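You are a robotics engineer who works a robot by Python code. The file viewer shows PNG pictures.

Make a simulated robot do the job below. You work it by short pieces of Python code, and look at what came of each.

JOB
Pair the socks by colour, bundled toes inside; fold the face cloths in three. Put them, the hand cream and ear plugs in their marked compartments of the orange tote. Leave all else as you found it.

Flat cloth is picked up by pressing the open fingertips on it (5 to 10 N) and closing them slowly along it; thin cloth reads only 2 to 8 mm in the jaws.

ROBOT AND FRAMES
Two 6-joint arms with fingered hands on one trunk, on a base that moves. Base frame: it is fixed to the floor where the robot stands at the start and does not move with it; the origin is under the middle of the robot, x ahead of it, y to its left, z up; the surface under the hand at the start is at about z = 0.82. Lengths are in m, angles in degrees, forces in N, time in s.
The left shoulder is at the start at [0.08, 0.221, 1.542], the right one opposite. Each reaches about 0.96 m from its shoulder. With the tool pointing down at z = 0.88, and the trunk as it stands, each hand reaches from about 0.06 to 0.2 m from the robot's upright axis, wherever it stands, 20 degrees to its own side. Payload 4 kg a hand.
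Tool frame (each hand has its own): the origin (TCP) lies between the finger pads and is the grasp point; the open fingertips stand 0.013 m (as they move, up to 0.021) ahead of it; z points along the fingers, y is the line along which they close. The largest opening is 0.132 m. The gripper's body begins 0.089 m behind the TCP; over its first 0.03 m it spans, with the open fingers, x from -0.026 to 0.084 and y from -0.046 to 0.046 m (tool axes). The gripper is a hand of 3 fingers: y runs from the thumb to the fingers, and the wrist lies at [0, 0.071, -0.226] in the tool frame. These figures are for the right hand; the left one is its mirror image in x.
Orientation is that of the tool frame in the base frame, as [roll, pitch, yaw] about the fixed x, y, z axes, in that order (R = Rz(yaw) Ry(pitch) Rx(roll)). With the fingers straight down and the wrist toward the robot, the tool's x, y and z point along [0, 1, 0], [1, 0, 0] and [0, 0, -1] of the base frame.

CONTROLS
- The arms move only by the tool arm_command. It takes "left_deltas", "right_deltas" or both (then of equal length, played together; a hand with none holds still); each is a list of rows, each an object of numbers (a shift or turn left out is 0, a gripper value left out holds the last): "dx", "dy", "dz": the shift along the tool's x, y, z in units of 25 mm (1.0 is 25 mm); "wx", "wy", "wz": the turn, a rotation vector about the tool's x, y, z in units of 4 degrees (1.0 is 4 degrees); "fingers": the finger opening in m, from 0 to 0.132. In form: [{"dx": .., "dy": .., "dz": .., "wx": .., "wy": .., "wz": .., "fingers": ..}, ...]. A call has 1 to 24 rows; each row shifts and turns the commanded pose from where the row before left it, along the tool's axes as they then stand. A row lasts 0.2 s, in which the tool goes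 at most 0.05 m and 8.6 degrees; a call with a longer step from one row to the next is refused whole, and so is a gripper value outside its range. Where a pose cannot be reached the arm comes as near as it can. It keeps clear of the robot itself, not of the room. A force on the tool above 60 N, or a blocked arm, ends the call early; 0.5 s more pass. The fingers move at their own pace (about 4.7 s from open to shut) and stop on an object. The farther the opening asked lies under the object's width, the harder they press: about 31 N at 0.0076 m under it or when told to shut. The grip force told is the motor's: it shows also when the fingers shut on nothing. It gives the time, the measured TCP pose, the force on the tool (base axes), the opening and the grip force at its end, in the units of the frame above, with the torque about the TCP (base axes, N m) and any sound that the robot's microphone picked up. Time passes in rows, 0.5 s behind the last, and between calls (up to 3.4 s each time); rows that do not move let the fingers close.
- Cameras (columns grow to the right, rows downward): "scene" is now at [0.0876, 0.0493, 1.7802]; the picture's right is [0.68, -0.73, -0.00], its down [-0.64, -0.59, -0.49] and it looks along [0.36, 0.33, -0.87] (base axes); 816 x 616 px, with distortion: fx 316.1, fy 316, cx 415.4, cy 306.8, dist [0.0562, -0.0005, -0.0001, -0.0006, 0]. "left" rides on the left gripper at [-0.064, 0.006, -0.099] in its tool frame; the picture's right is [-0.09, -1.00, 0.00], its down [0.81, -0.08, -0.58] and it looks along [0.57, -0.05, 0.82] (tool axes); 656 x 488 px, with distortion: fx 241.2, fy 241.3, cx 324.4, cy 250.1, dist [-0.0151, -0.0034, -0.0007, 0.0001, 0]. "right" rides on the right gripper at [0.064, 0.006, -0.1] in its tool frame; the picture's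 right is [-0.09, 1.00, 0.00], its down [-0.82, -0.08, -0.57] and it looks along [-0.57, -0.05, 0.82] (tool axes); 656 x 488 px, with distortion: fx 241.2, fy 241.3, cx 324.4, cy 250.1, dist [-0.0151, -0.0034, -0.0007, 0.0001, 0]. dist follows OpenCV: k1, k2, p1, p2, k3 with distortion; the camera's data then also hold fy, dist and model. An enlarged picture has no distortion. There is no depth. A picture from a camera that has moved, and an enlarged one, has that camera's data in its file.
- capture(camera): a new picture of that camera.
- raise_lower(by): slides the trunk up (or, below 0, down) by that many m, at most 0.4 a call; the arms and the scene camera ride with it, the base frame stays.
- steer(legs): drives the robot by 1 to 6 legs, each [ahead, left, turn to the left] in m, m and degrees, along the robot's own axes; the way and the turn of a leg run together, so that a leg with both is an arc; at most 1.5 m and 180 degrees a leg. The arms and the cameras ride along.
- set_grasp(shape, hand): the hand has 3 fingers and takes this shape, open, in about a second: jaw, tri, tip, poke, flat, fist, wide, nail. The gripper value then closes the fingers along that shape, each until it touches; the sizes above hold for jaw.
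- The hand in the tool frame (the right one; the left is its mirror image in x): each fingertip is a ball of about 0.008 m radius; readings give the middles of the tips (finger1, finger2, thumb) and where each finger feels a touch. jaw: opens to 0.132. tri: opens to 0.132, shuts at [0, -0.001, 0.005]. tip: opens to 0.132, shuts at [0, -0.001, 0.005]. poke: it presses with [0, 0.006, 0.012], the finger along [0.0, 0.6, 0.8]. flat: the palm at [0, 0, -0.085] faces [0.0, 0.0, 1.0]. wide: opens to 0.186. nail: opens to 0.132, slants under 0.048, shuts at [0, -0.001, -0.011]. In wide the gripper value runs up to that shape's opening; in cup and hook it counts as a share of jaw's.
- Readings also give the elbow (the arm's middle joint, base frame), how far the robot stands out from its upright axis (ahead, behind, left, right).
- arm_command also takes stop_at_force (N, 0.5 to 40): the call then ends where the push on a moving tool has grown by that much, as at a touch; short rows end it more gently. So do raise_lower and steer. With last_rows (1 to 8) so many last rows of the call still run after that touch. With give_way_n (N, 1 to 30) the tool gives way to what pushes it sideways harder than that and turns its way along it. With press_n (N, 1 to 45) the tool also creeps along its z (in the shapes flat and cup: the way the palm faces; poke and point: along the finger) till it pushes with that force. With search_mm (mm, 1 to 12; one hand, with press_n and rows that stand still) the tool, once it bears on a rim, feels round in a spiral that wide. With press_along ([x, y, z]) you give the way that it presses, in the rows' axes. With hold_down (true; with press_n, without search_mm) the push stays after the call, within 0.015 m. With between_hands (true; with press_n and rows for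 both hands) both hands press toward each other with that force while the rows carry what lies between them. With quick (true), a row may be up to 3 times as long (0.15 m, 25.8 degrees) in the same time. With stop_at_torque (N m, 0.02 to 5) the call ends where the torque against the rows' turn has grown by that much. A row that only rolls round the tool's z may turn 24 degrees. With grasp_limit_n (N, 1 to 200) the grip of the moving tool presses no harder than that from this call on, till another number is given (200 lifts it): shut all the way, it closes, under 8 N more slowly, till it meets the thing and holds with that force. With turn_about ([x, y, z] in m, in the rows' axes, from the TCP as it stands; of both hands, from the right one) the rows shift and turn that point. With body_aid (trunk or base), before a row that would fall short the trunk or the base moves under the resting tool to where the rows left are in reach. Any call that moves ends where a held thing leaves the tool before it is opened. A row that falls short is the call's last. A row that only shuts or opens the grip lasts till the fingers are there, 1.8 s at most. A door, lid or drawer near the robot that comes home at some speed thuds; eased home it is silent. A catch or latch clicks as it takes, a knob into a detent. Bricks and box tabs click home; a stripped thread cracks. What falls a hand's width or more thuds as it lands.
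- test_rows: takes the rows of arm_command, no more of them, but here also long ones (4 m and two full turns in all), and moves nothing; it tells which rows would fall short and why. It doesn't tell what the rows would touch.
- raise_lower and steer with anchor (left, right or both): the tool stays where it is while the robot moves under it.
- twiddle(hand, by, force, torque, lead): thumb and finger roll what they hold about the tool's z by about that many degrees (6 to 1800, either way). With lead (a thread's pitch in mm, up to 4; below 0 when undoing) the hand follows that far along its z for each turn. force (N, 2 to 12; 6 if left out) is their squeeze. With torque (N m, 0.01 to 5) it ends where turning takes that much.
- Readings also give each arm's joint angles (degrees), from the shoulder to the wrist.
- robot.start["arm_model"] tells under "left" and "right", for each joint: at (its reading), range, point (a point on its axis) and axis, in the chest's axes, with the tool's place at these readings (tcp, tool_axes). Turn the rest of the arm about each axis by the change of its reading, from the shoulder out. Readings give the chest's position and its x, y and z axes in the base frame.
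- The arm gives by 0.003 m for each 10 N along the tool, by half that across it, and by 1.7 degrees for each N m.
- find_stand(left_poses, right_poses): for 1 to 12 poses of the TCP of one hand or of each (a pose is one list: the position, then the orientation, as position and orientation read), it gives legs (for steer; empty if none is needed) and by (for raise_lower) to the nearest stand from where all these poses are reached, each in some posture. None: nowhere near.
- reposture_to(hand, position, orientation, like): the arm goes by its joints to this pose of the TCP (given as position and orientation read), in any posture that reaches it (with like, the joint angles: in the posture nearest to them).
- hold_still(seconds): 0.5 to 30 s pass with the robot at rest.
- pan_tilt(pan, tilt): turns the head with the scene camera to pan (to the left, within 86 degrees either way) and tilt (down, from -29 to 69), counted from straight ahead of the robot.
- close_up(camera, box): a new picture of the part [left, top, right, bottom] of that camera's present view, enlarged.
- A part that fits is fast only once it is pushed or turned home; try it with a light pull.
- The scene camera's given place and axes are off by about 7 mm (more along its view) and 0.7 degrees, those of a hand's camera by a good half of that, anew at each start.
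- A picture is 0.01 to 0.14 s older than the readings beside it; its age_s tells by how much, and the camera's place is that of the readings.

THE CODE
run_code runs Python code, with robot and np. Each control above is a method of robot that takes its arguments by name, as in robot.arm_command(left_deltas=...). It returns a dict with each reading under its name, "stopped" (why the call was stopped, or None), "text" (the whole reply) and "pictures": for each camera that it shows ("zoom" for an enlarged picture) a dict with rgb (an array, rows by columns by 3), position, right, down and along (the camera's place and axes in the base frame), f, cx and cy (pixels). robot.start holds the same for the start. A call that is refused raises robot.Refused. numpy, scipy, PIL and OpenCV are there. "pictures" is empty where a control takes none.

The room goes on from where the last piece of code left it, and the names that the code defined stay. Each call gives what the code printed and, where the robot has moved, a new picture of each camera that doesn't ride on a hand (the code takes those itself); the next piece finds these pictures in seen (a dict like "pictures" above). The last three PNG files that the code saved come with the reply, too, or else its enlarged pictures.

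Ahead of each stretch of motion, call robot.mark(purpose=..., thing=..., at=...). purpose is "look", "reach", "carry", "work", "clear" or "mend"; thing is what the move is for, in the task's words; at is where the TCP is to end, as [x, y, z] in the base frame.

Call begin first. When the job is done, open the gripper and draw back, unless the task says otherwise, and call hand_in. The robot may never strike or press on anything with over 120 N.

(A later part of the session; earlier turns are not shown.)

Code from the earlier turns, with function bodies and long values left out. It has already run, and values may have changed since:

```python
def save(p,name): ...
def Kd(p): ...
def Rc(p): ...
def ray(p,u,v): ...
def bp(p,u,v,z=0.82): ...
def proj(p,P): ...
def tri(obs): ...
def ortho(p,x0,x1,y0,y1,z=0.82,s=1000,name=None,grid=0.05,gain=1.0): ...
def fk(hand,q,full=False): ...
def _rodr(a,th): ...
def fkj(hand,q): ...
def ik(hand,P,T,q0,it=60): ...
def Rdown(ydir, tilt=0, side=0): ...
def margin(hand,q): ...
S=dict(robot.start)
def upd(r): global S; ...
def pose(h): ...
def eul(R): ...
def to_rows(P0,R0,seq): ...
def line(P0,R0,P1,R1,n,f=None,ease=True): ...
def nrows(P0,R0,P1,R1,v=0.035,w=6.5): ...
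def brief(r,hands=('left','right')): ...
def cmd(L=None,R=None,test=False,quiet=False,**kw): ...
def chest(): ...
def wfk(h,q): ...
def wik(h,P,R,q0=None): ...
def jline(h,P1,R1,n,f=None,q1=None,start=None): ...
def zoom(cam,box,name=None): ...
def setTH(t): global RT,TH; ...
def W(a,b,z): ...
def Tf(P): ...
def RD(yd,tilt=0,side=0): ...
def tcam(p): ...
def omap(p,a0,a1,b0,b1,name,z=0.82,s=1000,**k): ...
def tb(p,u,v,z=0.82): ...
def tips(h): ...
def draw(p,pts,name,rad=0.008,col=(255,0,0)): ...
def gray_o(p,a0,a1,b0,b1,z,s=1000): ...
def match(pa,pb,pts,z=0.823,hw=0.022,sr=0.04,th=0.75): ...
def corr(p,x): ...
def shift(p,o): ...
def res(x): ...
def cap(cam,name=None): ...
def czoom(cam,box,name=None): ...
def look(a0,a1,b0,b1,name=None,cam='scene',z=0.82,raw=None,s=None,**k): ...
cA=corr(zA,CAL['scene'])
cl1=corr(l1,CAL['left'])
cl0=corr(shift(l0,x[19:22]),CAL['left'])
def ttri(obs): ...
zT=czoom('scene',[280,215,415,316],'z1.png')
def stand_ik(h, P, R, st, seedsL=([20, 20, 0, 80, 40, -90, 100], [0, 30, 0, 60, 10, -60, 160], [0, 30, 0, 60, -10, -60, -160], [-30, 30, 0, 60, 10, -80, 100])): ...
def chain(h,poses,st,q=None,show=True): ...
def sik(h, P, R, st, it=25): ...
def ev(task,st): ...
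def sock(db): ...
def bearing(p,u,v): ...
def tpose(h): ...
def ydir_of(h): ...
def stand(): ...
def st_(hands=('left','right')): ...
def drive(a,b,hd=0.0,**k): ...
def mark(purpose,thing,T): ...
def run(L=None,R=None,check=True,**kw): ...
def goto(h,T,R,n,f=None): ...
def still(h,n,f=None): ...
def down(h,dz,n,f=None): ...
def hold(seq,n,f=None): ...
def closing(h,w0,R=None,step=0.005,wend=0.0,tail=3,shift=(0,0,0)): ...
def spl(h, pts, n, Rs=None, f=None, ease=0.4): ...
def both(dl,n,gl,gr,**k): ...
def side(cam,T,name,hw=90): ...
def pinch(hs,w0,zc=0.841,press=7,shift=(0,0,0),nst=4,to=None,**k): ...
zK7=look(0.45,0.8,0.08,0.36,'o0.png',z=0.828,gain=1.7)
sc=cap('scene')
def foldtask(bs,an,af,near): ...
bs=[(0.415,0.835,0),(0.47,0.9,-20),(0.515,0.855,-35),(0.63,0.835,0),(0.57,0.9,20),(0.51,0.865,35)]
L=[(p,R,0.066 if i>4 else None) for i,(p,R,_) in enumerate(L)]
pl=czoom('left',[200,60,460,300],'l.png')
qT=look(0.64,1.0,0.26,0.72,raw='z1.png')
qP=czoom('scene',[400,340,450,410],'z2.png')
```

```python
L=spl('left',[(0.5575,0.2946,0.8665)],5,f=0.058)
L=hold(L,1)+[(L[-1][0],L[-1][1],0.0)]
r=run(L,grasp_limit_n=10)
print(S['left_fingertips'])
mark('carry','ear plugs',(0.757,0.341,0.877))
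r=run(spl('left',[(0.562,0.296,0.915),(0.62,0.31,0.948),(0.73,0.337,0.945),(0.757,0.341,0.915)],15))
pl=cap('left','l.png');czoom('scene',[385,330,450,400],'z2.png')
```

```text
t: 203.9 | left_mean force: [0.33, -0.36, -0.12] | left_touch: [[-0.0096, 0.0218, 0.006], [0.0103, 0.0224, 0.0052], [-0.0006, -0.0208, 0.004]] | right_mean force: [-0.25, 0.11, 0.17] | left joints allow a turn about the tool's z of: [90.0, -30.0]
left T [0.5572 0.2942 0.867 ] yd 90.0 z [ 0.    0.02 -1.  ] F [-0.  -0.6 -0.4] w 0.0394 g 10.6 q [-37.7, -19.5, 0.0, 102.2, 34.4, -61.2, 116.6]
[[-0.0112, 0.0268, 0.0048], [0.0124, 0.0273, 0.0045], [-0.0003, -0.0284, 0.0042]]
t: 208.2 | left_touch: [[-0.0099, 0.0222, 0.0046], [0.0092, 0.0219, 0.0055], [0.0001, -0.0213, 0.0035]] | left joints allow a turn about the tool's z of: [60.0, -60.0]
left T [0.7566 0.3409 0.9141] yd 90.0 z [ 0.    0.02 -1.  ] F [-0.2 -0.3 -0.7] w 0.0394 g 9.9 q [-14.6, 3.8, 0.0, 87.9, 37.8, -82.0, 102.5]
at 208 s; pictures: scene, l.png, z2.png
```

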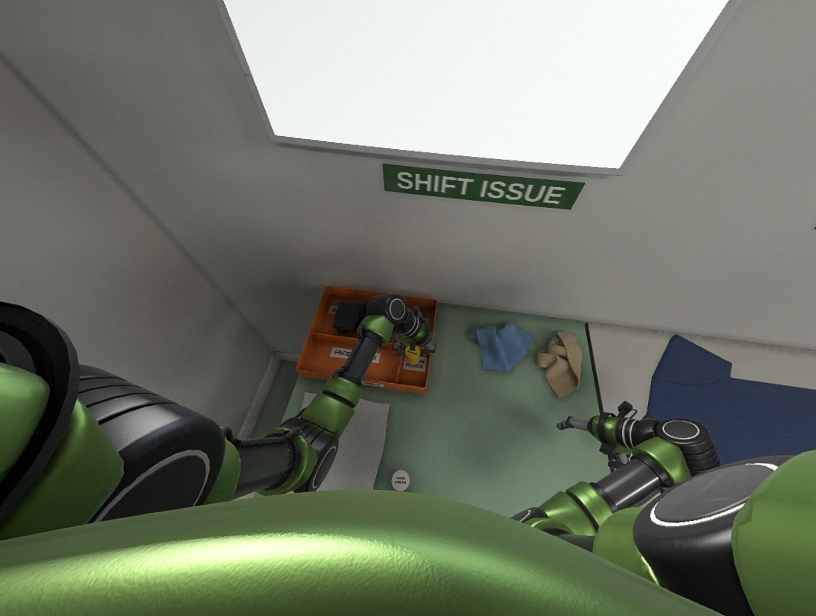

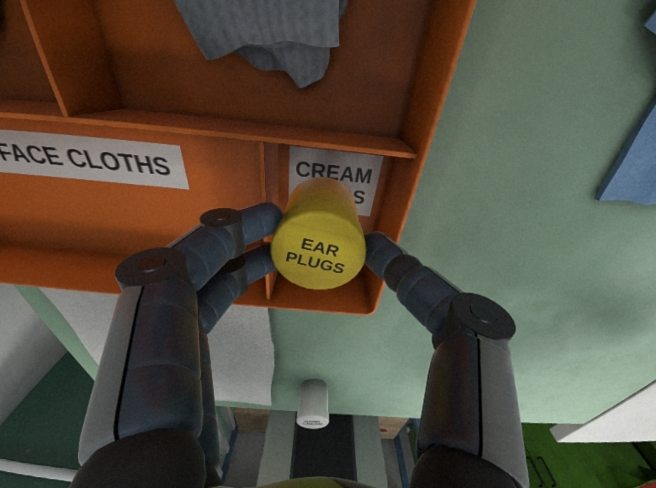

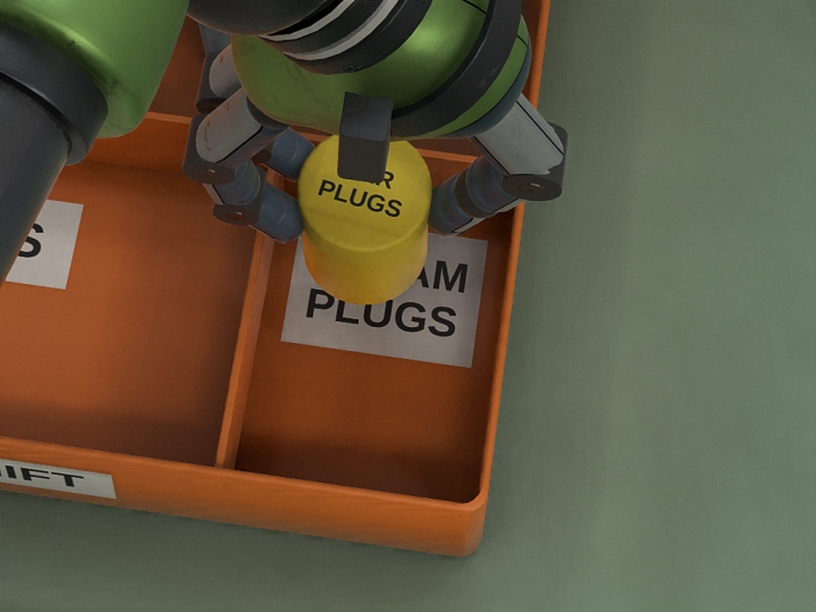

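```python
r=run(spl('left',[(0.759,0.339,0.884)],4))
P1,R1=pose('left')
r=run(line(P1,R1,W(0.759,0.339,0.869),R1,5,ease=False),stop_at_force=3)
czoom('left',[200,140,460,335],'l.png');czoom('scene',[385,330,450,400],'z2.png')
```

```text
t: 209.4 | left_touch: [[-0.0099, 0.0218, 0.0049], [0.0103, 0.0219, 0.0051], [0.0005, -0.0216, 0.0042]] | left joints allow a turn about the tool's z of: [70.0, -60.0]
left T [0.7594 0.3388 0.8849] yd 90.0 z [-0.    0.02 -1.  ] F [ 0.  -0.6 -0.3] w 0.0394 g 9.7 q [-14.8, 4.9, 0.0, 81.6, 38.3, -77.9, 99.5]
t: 211.3 | left_touch: [[-0.0098, 0.0211, 0.0055], [0.0104, 0.0246, 0.0051], [0.0, -0.0219, 0.0039]] | left joints allow a turn about the tool's z of: [90.0, -60.0] | stopped in row 5 (left hand): the force on the tool changed by as much as was asked; the commanded pose now lies on the row's line, as far along as the tool got
left T [0.7592 0.3387 0.8713] yd 90.0 z [-0.    0.02 -1.  ] F [ 0.5 -0.9 -0.1] w 0.039 g 9.8 q [-14.9, 5.2, 0.0, 78.9, 38.6, -76.0, 98.0]
at 211 s; pictures: scene, l.png, z2.png
```

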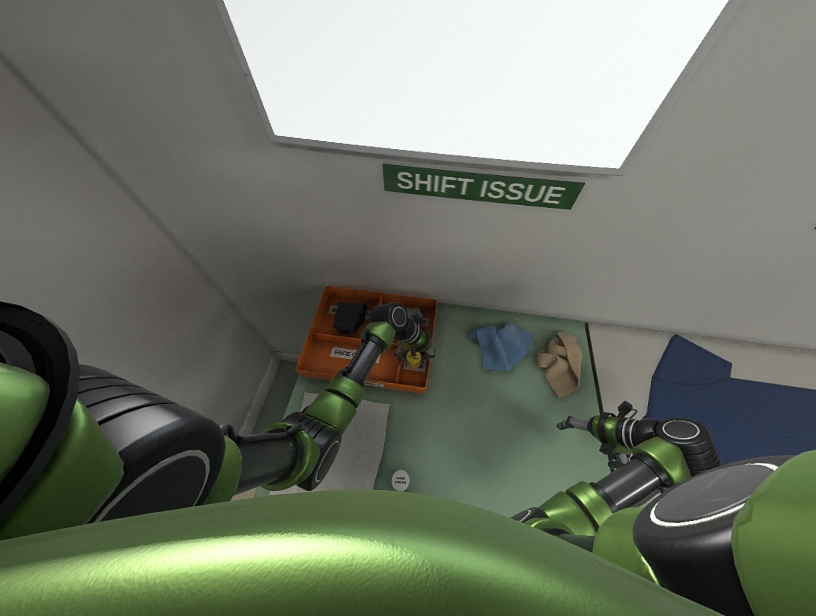

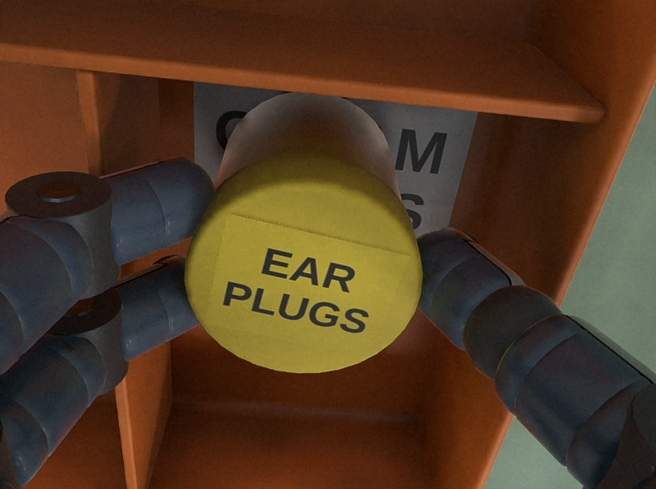

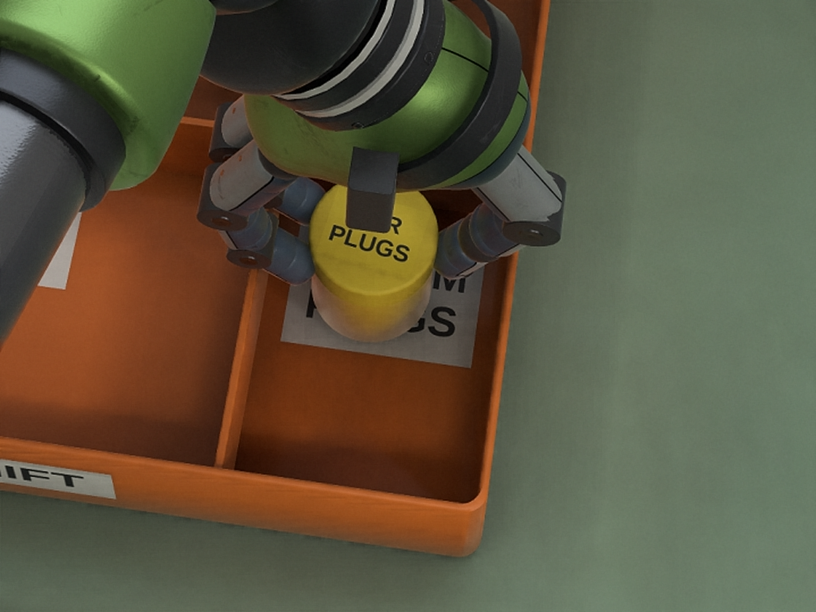

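```python
mark('clear','ear plugs',(0.757,0.339,0.91))
P1,R1=pose('left')
r=run([(P1+np.array([0,0,0.001]),R1,0.048)]*2)
mark('reach','hand cream',(0.427,0.326,0.868))
L=spl('left',[(0.757,0.339,0.90),(0.70,0.336,0.925),(0.50,0.329,0.92),(0.428,0.326,0.905)],15,Rs=RD(85,1))
L=[(p,R,0.064 if i>3 else None) for i,(p,R,_) in enumerate(L)]
r=run(L)
pl=czoom('left',[200,60,460,300],'l.png');czoom('scene',[385,330,450,400],'z2.png')
```

```text
t: 212.9 | left_touch: [[-0.0126, 0.0399, 0.0052], [0.0106, 0.0396, 0.0042], -] | left joints allow a turn about the tool's z of: [80.0, -60.0]
left T [0.7588 0.3375 0.8726] yd 90.0 z [ 0.    0.02 -1.  ] F [ 0.1 -4.8  1.5] w 0.0467 g 0.0 q [-15.0, 5.2, 0.0, 79.1, 38.6, -76.1, 98.2]
t: 216.6 | left joints allow a turn about the tool's z of: [90.0, -20.0]
left T [0.4281 0.3284 0.9041] yd 85.2 z [ 0.    0.01 -1.  ] F [ 0.1 -0.2 -0.3] w 0.0635 g 0.3 q [-58.6, -37.5, 0.0, 118.6, 28.4, -51.1, 131.7]
at 217 s; pictures: scene, l.png, z2.png
```

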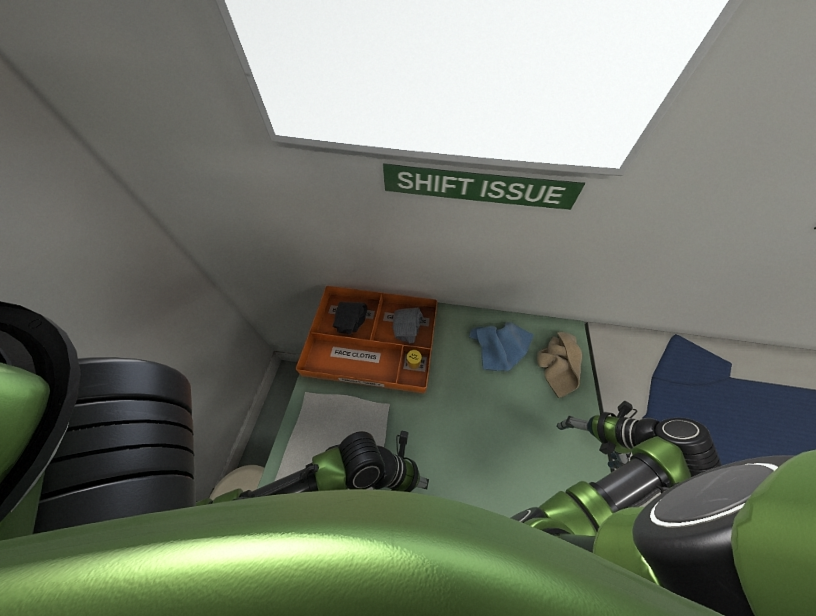

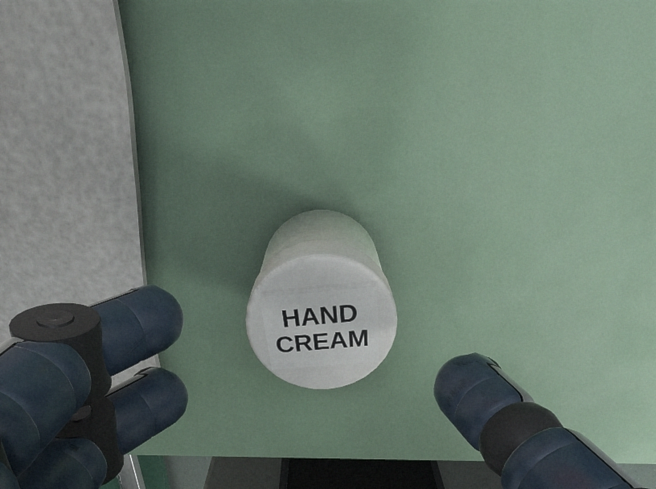

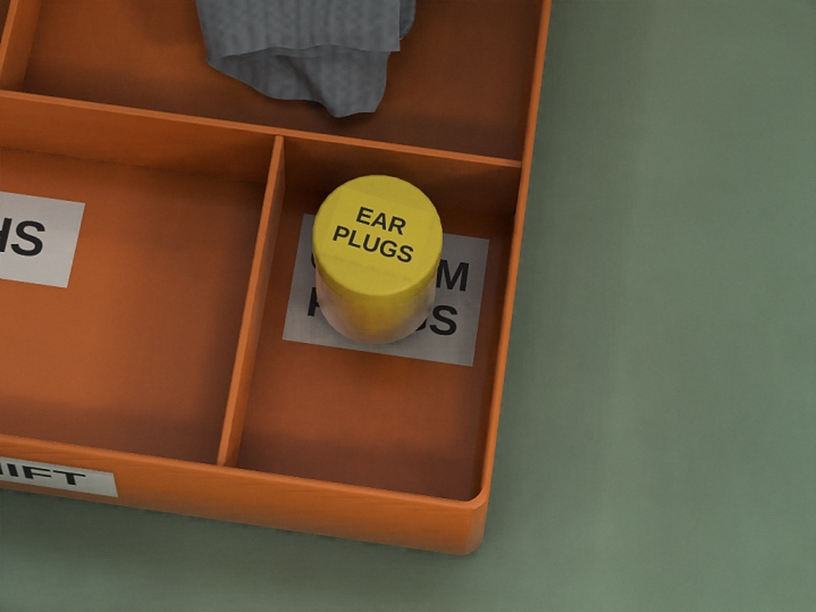

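```python
c=tb(pl,322,321,0.868);print(c)
L=spl('left',[(c[0],c[1],0.8665)],5,f=0.058)
L=hold(L,1)+[(L[-1][0],L[-1][1],0.0)]
r=run(L,grasp_limit_n=10)
mark('carry','hand cream',(0.701,0.335,0.872))
r=run(spl('left',[(0.435,0.326,0.915),(0.52,0.328,0.948),(0.675,0.334,0.947),(0.701,0.335,0.915)],16,Rs=RD(90,1)))
pl=cap('left','l.png');czoom('scene',[385,330,450,400],'z2.png')
```

```text
[0.4281643  0.32529827 0.868     ]
t: 220.2 | left_mean force: [0.2, 0.11, -0.06] | left_touch: [[-0.0091, 0.0224, 0.006], [0.01, 0.0221, 0.0051], [-0.0005, -0.022, 0.0038]] | right_mean force: [-0.24, 0.4, -0.03] | left joints allow a turn about the tool's z of: [100.0, -10.0]
left T [0.4285 0.3242 0.8663] yd 85.2 z [ 0.    0.01 -1.  ] F [ 0.3  0.3 -0.4] w 0.0389 g 10.1 q [-59.3, -35.1, 0.0, 111.0, 30.3, -46.3, 129.1]
t: 224.1 | left_touch: [[-0.0098, 0.0219, 0.0067], [0.0102, 0.0221, 0.0046], [-0.0001, -0.021, 0.0041]] | left joints allow a turn about the tool's z of: [60.0, -50.0]
left T [0.7014 0.334  0.9141] yd 89.6 z [-0.01  0.02 -1.  ] F [ 0.  -0.4 -0.9] w 0.0389 g 10.4 q [-18.0, -3.8, 0.0, 96.2, 37.2, -81.2, 105.6]
at 224 s; pictures: scene, l.png, z2.png
```

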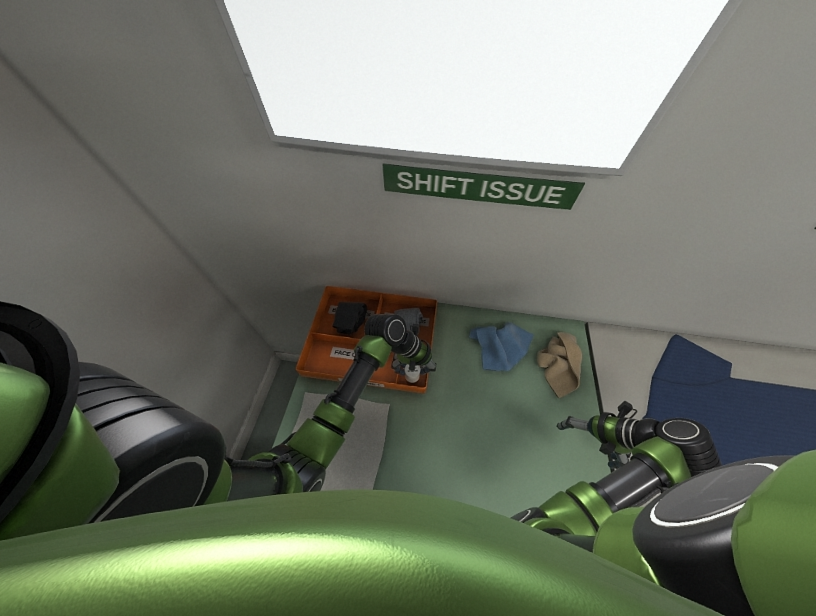

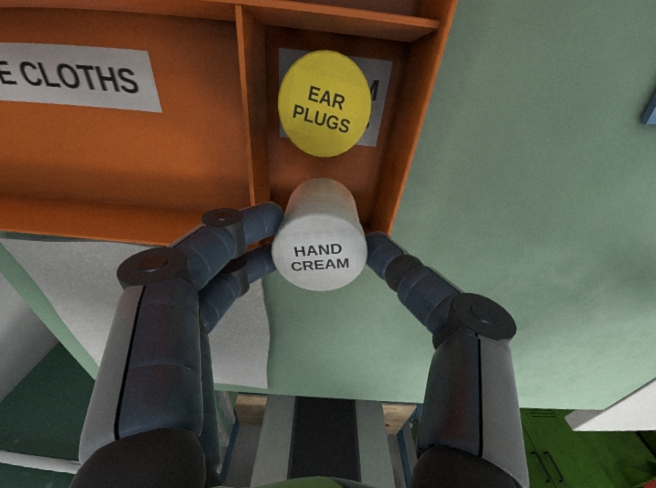

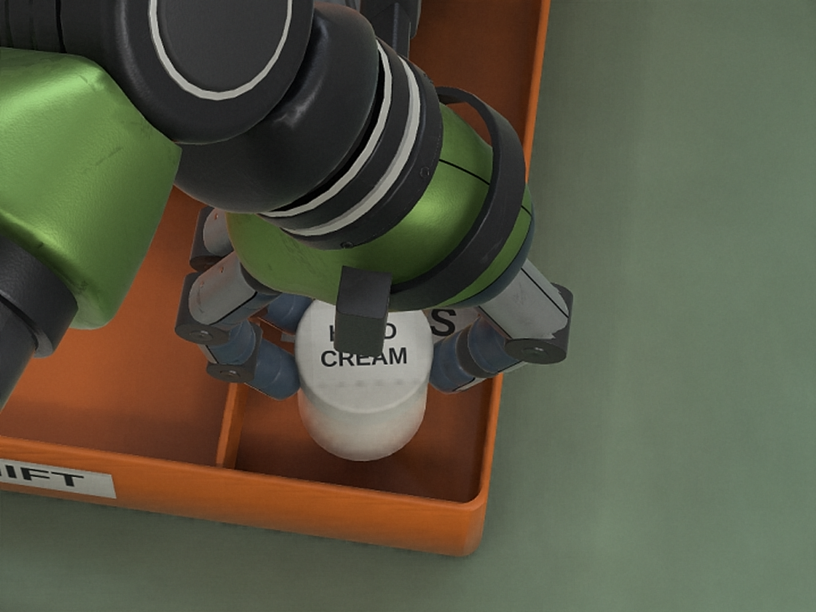

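```python
r=run(spl('left',[(0.702,0.336,0.882)],4))
P1,R1=pose('left')
r=run(line(P1,R1,W(0.702,0.336,0.8705),R1,4,ease=False),stop_at_force=3)
mark('clear','hand cream',(0.69,0.345,0.93))
P1,R1=pose('left')
r=run([(P1+np.array([0,0,0.001]),R1,0.046)]*2)
r=run(spl('left',[(0.701,0.336,0.905),(0.68,0.35,0.935)],5))
czoom('left',[160,60,500,320],'l.png')
def plist(T): return [[float(v) for v in list(RT@np.array(P))+eul(RT@R)] for P,R in T]
for near in('right','left'):
    T=foldtask(bs,0.385,0.58,near)
    fs=robot.find_stand(left_poses=plist([(P,R) for h,P,R in T if h=='left']),right_poses=plist([(P,R) for h,P,R in T if h=='right']));print(near,fs['text'])
```

```text
t: 225.3 | left_touch: [[-0.0086, 0.0224, 0.0065], [0.0092, 0.0218, 0.0051], [0.0002, -0.0222, 0.0036]] | left joints allow a turn about the tool's z of: [70.0, -50.0]
left T [0.7027 0.3366 0.8826] yd 89.6 z [-0.01  0.02 -1.  ] F [ 0.2 -0.7 -1.2] w 0.0389 g 9.8 q [-17.5, -3.2, 0.0, 90.3, 37.9, -77.2, 102.0]
t: 226.5 | left_touch: [[-0.0091, 0.0223, 0.0058], [0.0098, 0.0217, 0.0048], [-0.0005, -0.0216, 0.0037]] | left joints allow a turn about the tool's z of: [70.0, -50.0]
left T [0.7016 0.3355 0.8708] yd 89.6 z [-0.01  0.02 -1.  ] F [ 0.  -0.2 -1.1] w 0.0389 g 10.1 q [-17.8, -2.9, 0.0, 88.1, 38.1, -75.5, 100.9]
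t: 227.8 | left_touch: [[-0.0116, 0.0417, 0.0023], [0.0127, 0.0425, 0.0028], [-0.0003, -0.0428, -0.0032]] | left joints allow a turn about the tool's z of: [70.0, -50.0]
left T [0.7017 0.3359 0.871 ] yd 89.6 z [-0.01  0.02 -1.  ] F [0.1 1.7 0.4] w 0.0442 g 0.2 q [-17.7, -3.0, 0.0, 88.1, 38.1, -75.5, 100.9]
t: 229.3 | left joints allow a turn about the tool's z of: [50.0, -50.0]
left T [0.6792 0.3497 0.9356] yd 89.6 z [-0.    0.02 -1.  ] F [ 0.1 -0.1 -0.7] w 0.0445 g 0.1 q [-16.6, -7.8, 0.0, 103.8, 37.2, -84.8, 106.6]
right legs: None
by: None
left legs: [[-0.075, 0.075, 0.0], [0.0, 0.0, 30.0]]
by: -0.1
at 229 s; pictures: scene, l.png
```

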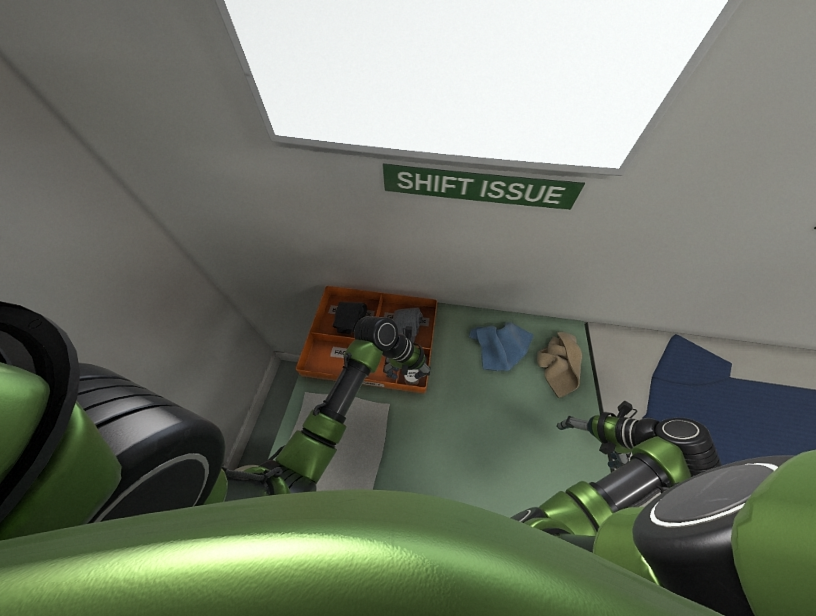

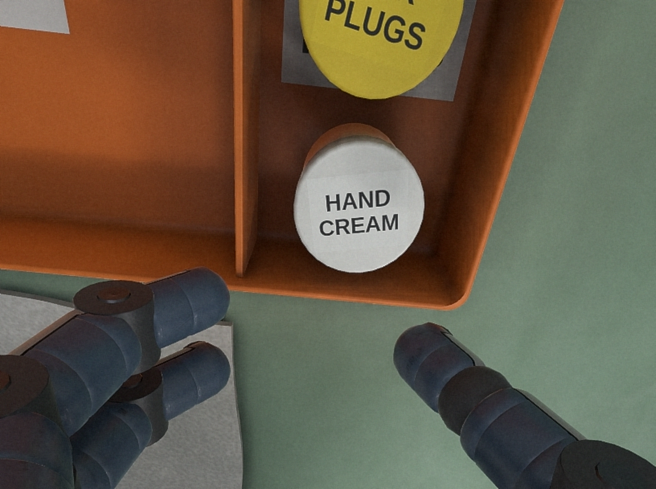

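```python
def vtest(st,Lp=None,Rp=None,show=True):
    # poses in table frame for a virtual stand st=(a,b,hd,chest)
    s=stand();Rz=_rodr([0,0,1],np.radians(s[2]-st[2]))
    def m(P,R):
        p=Rz@(np.array(P,float)-np.array([st[0],st[1],st[3]]))+np.array([s[0],s[1],s[3]])
        return (RT@p,RT@Rz@R)
    a={}
    if Lp:a['left_deltas']=to_rows(*pose('left'),[m(*x) for x in Lp])
    if Rp:a['right_deltas']=to_rows(*pose('right'),[m(*x) for x in Rp])
    t=robot.test_rows(**a)['text'];t=' || '.join(l[:170] for l in t.split('\n') if 'fingertips' not in l)
    if show:print(st,t)
    return t
def seqs(bs,an,af,near):
    T=foldtask(bs,an,af,near)
    return [(P,R) for h,P,R in T if h=='left'],[(P,R) for h,P,R in T if h=='right']
bs2=[(0.415,0.9,0),(0.415,0.835,0),(0.12,0.845,0),(0.17,0.9,-20),(0.22,0.855,-35),(0.335,0.835,0),(0.28,0.9,20),(0.22,0.865,35)]
for near in('left','right'):
    print(near)
    for st in[(0.08,0.2,0,1.54),(0.12,0.2,0,1.54),(0.16,0.2,0,1.54),(0.12,0.25,0,1.54)]:
        vtest(st,*seqs(bs2,0.385,0.58,near))
```

```text
left
(0.08, 0.2, 0, 1.54) right hand would fall short: row 2 (row 2: the arm is stretched; short by 0.018 m and 0.0 degrees; another posture of the arm reaches the last pose; with body_aid the rob
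(0.12, 0.2, 0, 1.54) left hand would fall short: row 1, 2 (row 1: the arm would meet the robot's body; short by 0.013 m and 0.0 degrees; another posture of the arm reaches the last pose; with
(0.16, 0.2, 0, 1.54) left hand would fall short: row 1, 2 (row 1: the arm would meet the robot's body; short by 0.031 m and 0.0 degrees; another posture of the arm reaches the last pose; with
(0.12, 0.25, 0, 1.54) every row is in reach
right
(0.08, 0.2, 0, 1.54) right hand would fall short: row 1, 2, 3, 4, 5, 6, 7, 8 (row 1: the arm would meet the robot's body; short by 0.49 m and 21.0 degrees; another posture of the arm reaches 
(0.12, 0.2, 0, 1.54) right hand would fall short: row 1, 2, 3, 4, 5, 6, 7, 8 (row 1: the arm would meet the robot's body; short by 0.504 m and 22.0 degrees; another posture of the arm reaches
(0.16, 0.2, 0, 1.54) right hand would fall short: row 1, 2, 3, 4, 5, 6, 7, 8 (row 1: the arm would meet the robot's body; short by 0.516 m and 23.0 degrees; another posture of the arm reaches
(0.12, 0.25, 0, 1.54) right hand would fall short: row 1, 2, 3, 4, 5, 6, 7, 8 (row 1: the arm would meet the robot's body; short by 0.453 m and 22.0 degrees; another posture of the arm reaches
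at 229 s; pictures: scene
```

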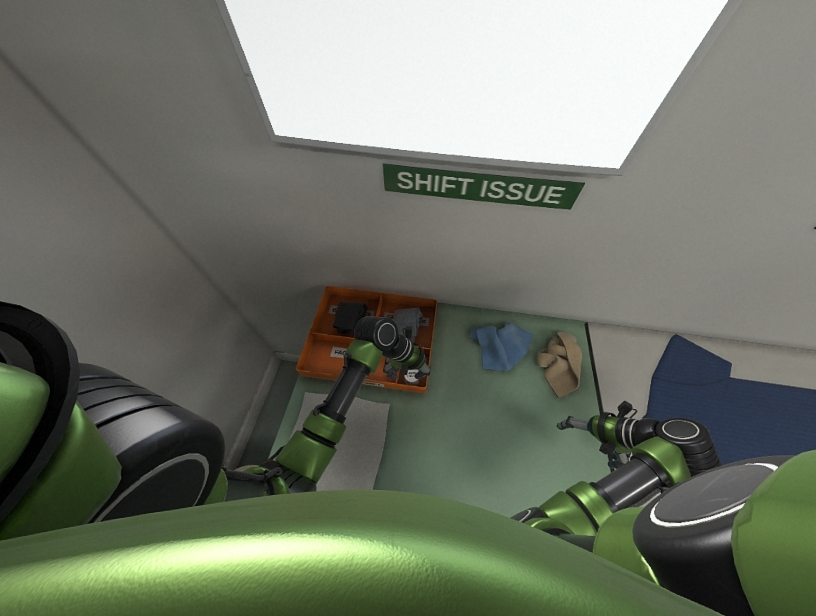

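```python
mark('reach','pale face cloth',(0.385,0.42,0.838))
drive(0.115,0.245)
zP=look(0.30,0.70,0.05,0.72,'o0.png',z=0.824)
omap(cl1,0.30,0.70,0.3,0.72,'o1.png',z=0.824,s=1800)
```

```text
drive None (np.float64(0.1141), np.float64(0.2457), 0.1, 1.5416)
at 231 s; pictures: scene, o0.png, o1.png
```

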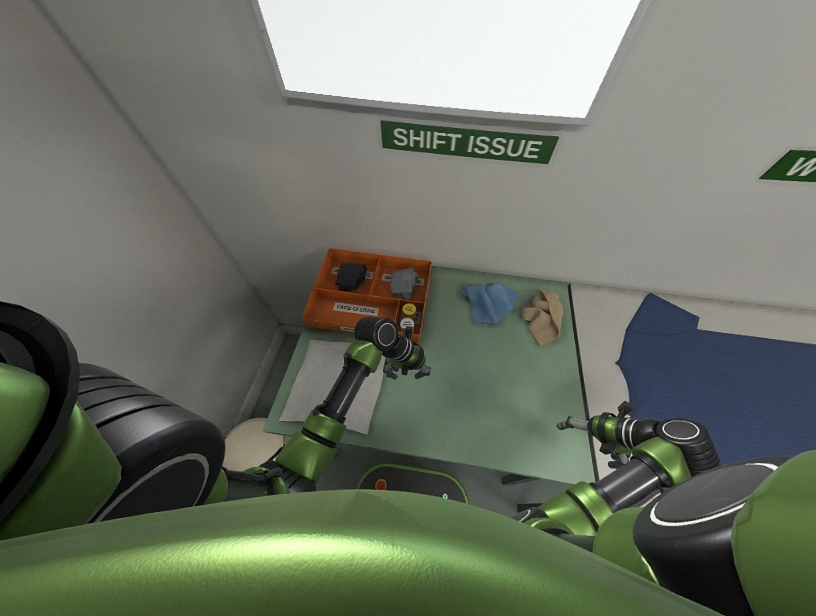

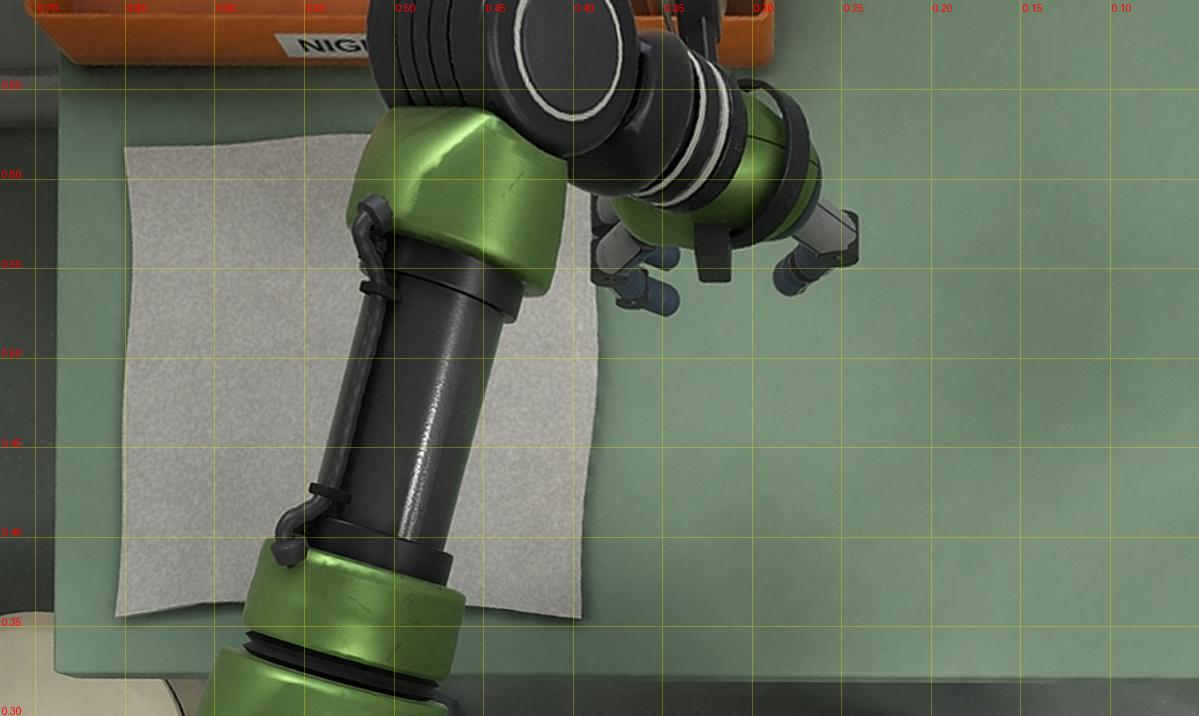

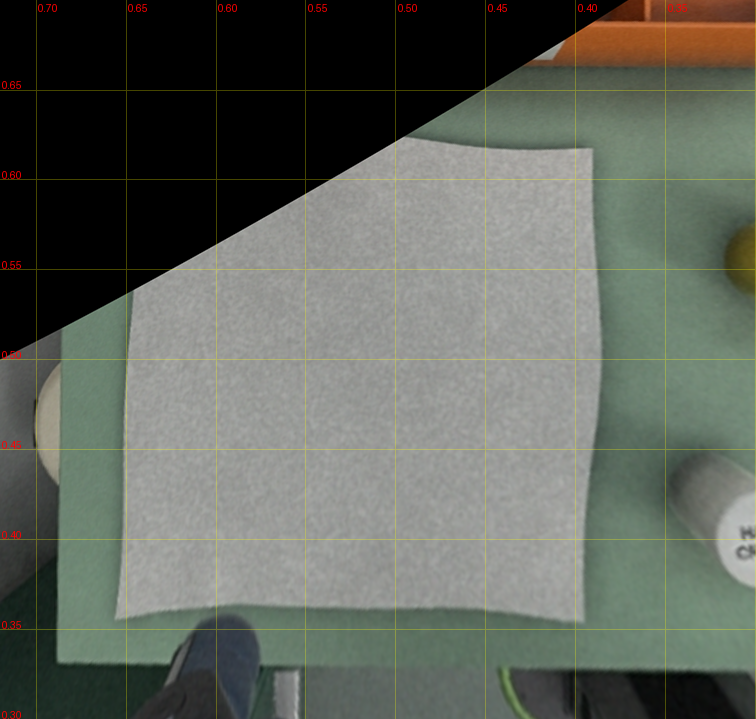

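```python
L=spl('left',[(0.43,0.40,0.90),(0.397,0.427,0.856)],12,Rs=RD(88,1.0),f=0.04)
Rr=spl('right',[(0.52,0.05,0.94),(0.577,0.33,0.905),(0.579,0.421,0.856)],22,Rs=RD(-88,1.0),f=0.04)
r=run(L,Rr)
for h in('left','right'):
    p=cap(h);draw(p,[np.r_[t[:2],0.826] for t in tips(h)],h+'.png')
```

```text
t: 236.8 | left joints allow a turn about the tool's z of: [50.0, -70.0] | right joints allow a turn about the tool's z of: [40.0, -40.0]
left T [0.3988 0.4284 0.8553] yd 88.0 z [-0.    0.01 -1.  ] F [-0.1 -0.3 -0.6] w 0.0406 g 0.1 q [7.3, -24.2, 0.0, 103.4, 38.6, -87.8, 75.9]
right T [0.5797 0.4218 0.8544] yd -87.9 z [-0.   -0.02 -1.  ] F [ 0.3  0.1 -0.3] w 0.0397 g 0.1 q [-40.0, 24.5, 0.0, 48.8, 38.1, -53.5, 110.5]
at 237 s; pictures: scene, left.png, right.png
```

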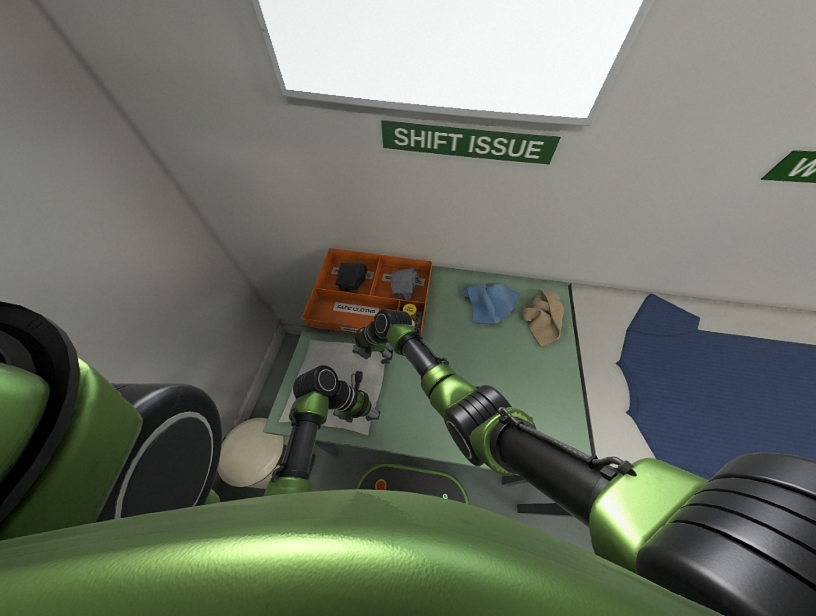

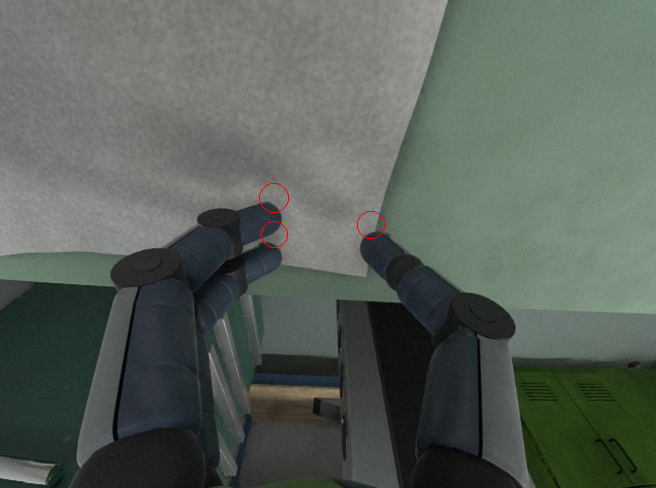

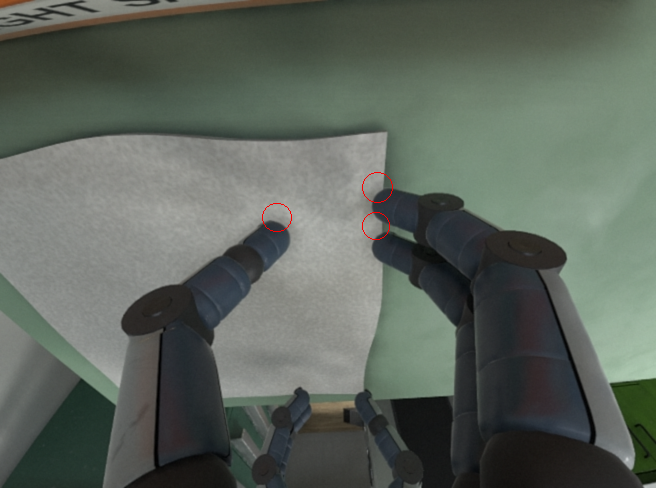

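```python
r=pinch(['left','right'],0.04,zc=0.842,press=6,shift=(0,0.012,0),grasp_limit_n=16)
print(S['left_fingertips'],S['right_fingertips'])
czoom('left',[190,110,470,320],'z1.png');czoom('right',[190,110,470,320],'z2.png')
```

```text
t: 240.2 | left_mean force: [1.05, -1.85, 7.27] | right_mean force: [-0.86, -2.44, 7.76] | left joints allow a turn about the tool's z of: [70.0, -70.0] | right joints allow a turn about the tool's z of: [40.0, -20.0]
left T [0.3982 0.4392 0.8339] yd 88.0 z [ 0.    0.01 -1.  ] F [ 0.6 -2.   7.7] w 0.0149 g 16.2 q [10.4, -22.9, 0.0, 98.7, 38.1, -86.8, 71.3]
right T [0.5804 0.433  0.8346] yd -87.9 z [-0.   -0.02 -1.  ] F [-1.7 -2.   6.8] w 0.0118 g 16.0 q [-41.0, 29.7, 0.0, 36.4, 41.6, -47.4, 105.4]
[[-0.0123, 0.0101, 0.0019], [0.0121, 0.0102, 0.0022], [0.0005, -0.0076, -0.0003]] [[0.0128, 0.0089, 0.0035], [-0.0122, 0.0093, 0.0024], [0.0001, -0.0079, 0.0016]]
at 240 s; pictures: scene, z1.png, z2.png
```

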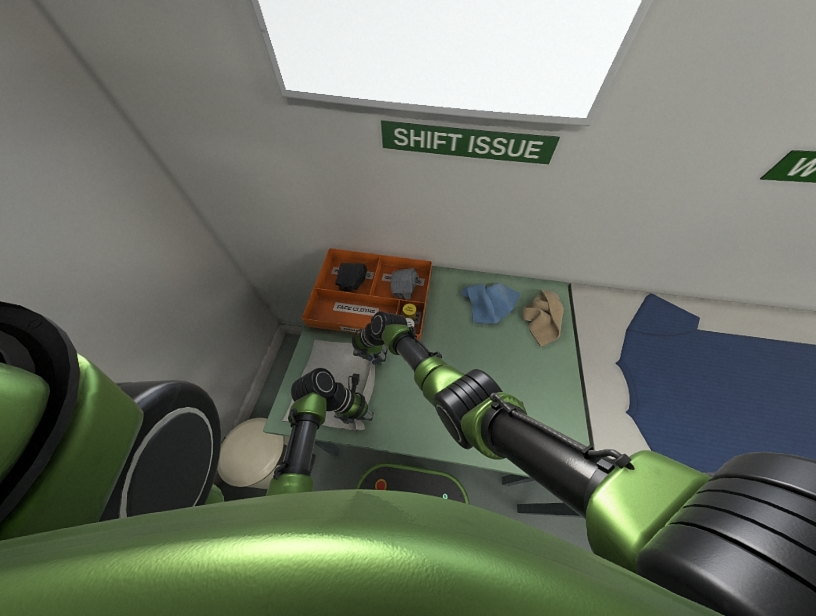

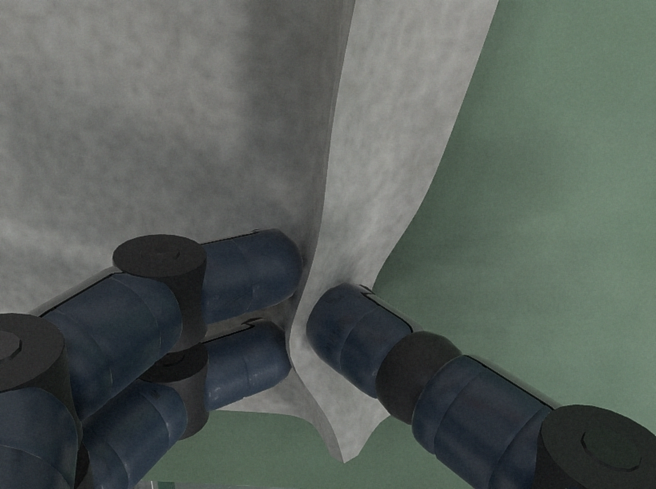

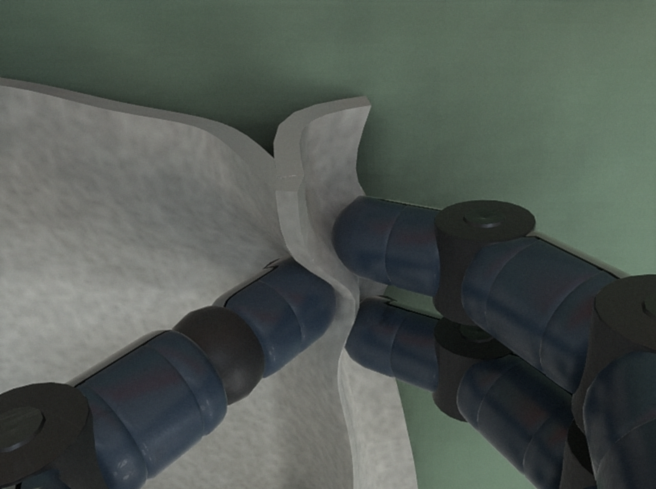

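```python
mark('work','pale face cloth',(0.41,0.14,0.848))
gl=tpose('left')[0];gr=tpose('right')[0]
r=both([(0,-0.01,0.846),(0.005,-0.10,0.849),(0.015,-0.30,0.848)],15,gl,gr)
zP=look(0.32,0.70,0.02,0.45,'o0.png',z=0.824)
cap('left','l.png');cap('right','r.png')
```

```text
t: 244.0 | left joints allow a turn about the tool's z of: [90.0, -30.0] | right joints allow a turn about the tool's z of: [70.0, -170.0]
left T [0.4129 0.1395 0.8444] yd 88.1 z [-0.    0.02 -1.  ] F [ 0.2  0.3 -0.8] w 0.0106 g 15.6 q [-49.9, -4.1, 0.0, 84.7, 31.6, -54.2, 124.9]
right T [0.5946 0.1325 0.8456] yd -87.9 z [-0.   -0.02 -1.  ] F [-0.   0.7  0.5] w 0.0109 g 15.8 q [-5.4, 5.5, 0.0, 74.2, 39.8, -79.8, 86.2]
at 244 s; pictures: scene, o0.png, l.png, r.png
```

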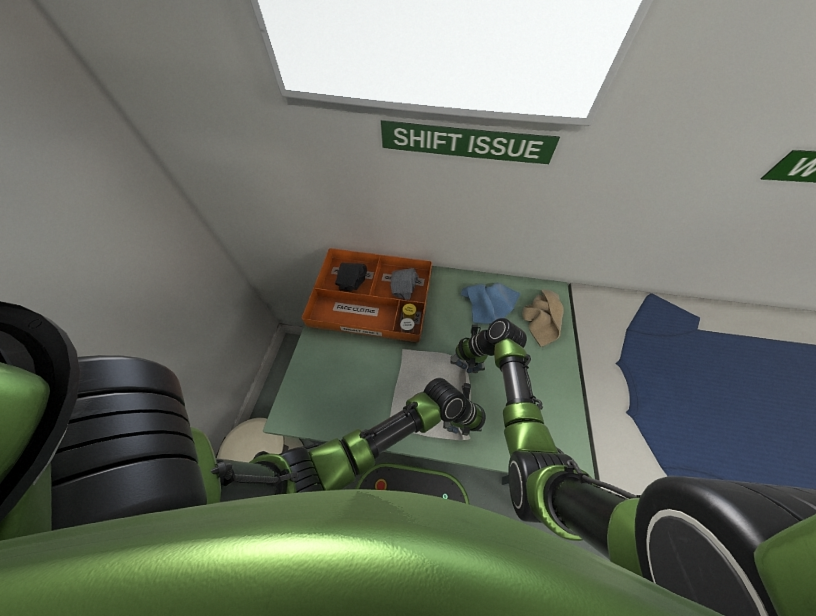

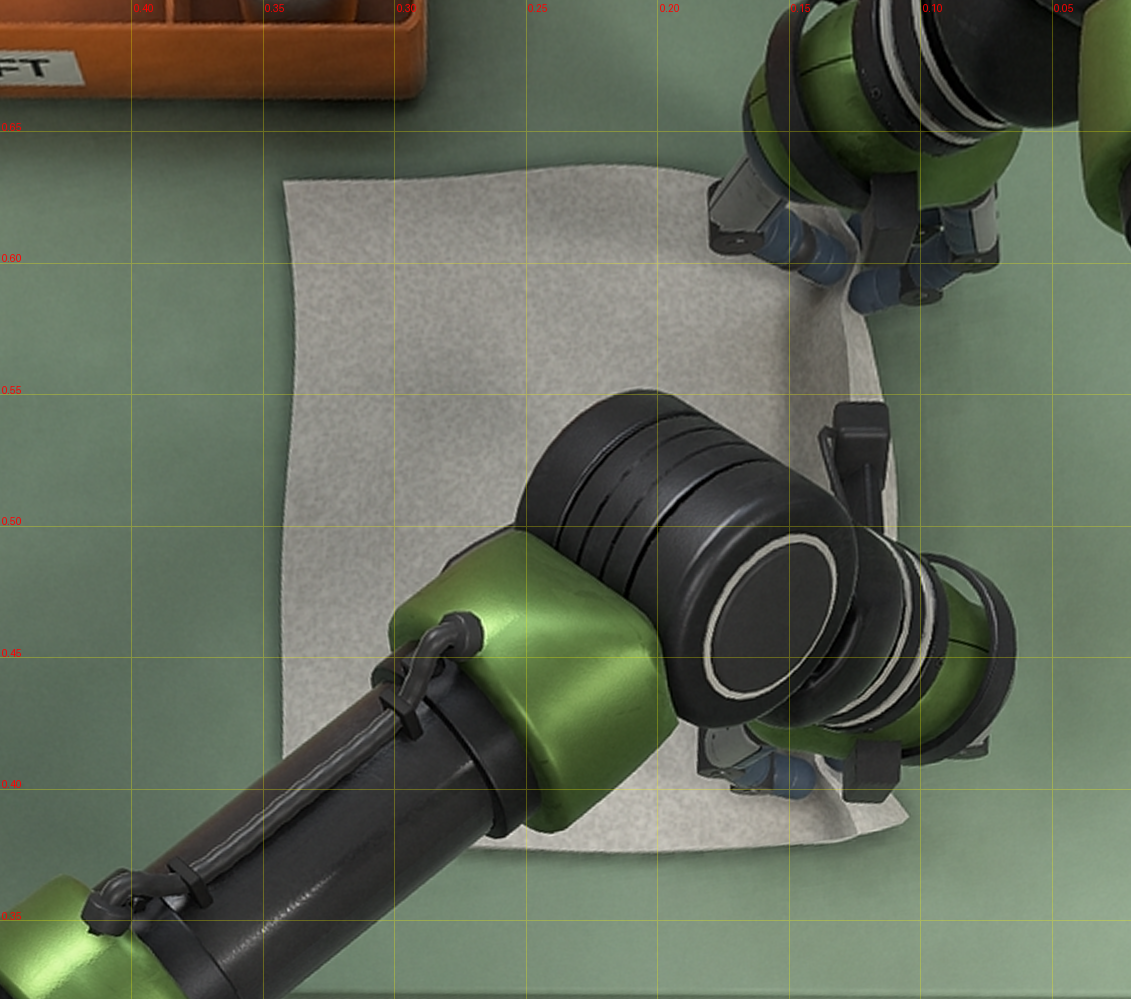

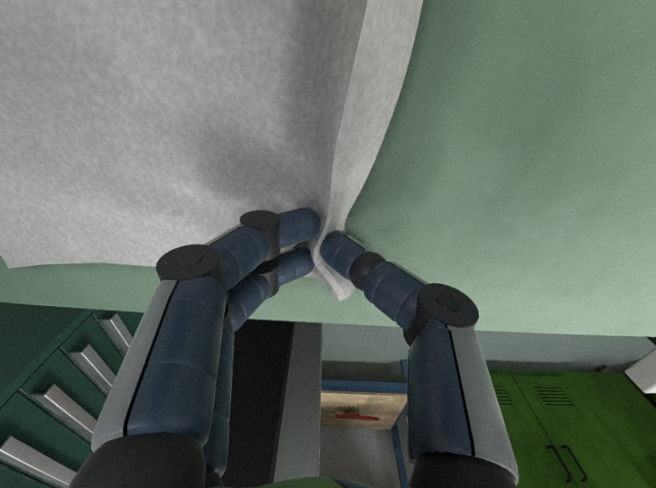

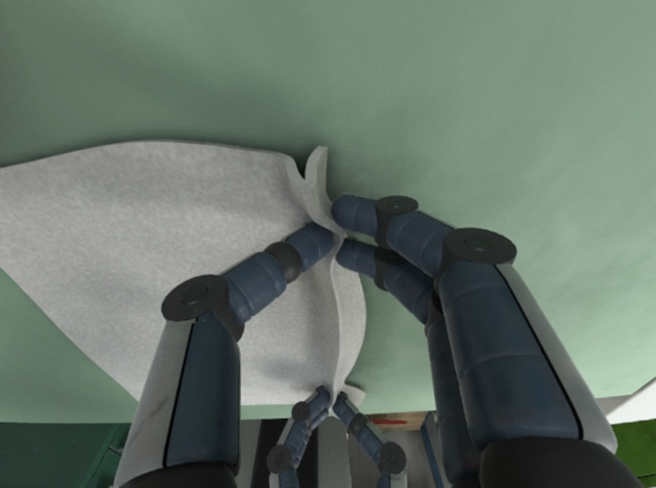

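```python
def lean(h,ln,yd=88):
    sg=1 if h=='left' else -1
    return RD(yd*sg,ln*sg)
def fold2(path,n,g=None,f=None,**k):
    g=g or {h:tpose(h)[0] for h in('left','right')}
    sq={h:spl(h,[(g[h][0],g[h][1]+d[0],d[1]) for d in path],n,Rs=[lean(h,d[2]) for d in path],f=f) for h in g}
    return run(sq.get('left'),sq.get('right'),**k)
G={h:tpose(h)[0] for h in('left','right')}
mark('work','pale face cloth',(0.41,0.19,0.858))
r=fold2([(0.008,0.868,-6),(0.035,0.895,-18),(0.064,0.89,-30),(0.06,0.872,-35),(0.054,0.86,-35)],14,G)
zP=look(0.32,0.70,0.02,0.45,'o0.png',z=0.824)
cap('left','l.png');cap('right','r.png')
```

```text
t: 247.6 | left joints allow a turn about the tool's z of: [270.0, -60.0] | right joints allow a turn about the tool's z of: [40.0, -70.0]
left T [0.4134 0.1942 0.8594] yd 88.0 z [-0.02 -0.57 -0.82] F [-0.1  0.1 -1.5] w 0.0099 g 16.2 q [-21.2, -14.9, 0.0, 82.5, 82.6, -67.2, 71.5]
right T [0.5948 0.1866 0.8601] yd -88.1 z [ 0.02 -0.58 -0.82] F [0.5 1.4 0.5] w 0.0074 g 15.8 q [-30.1, 14.5, 0.0, 64.6, 4.3, -76.7, 117.6]
at 248 s; pictures: scene, o0.png, l.png, r.png
```

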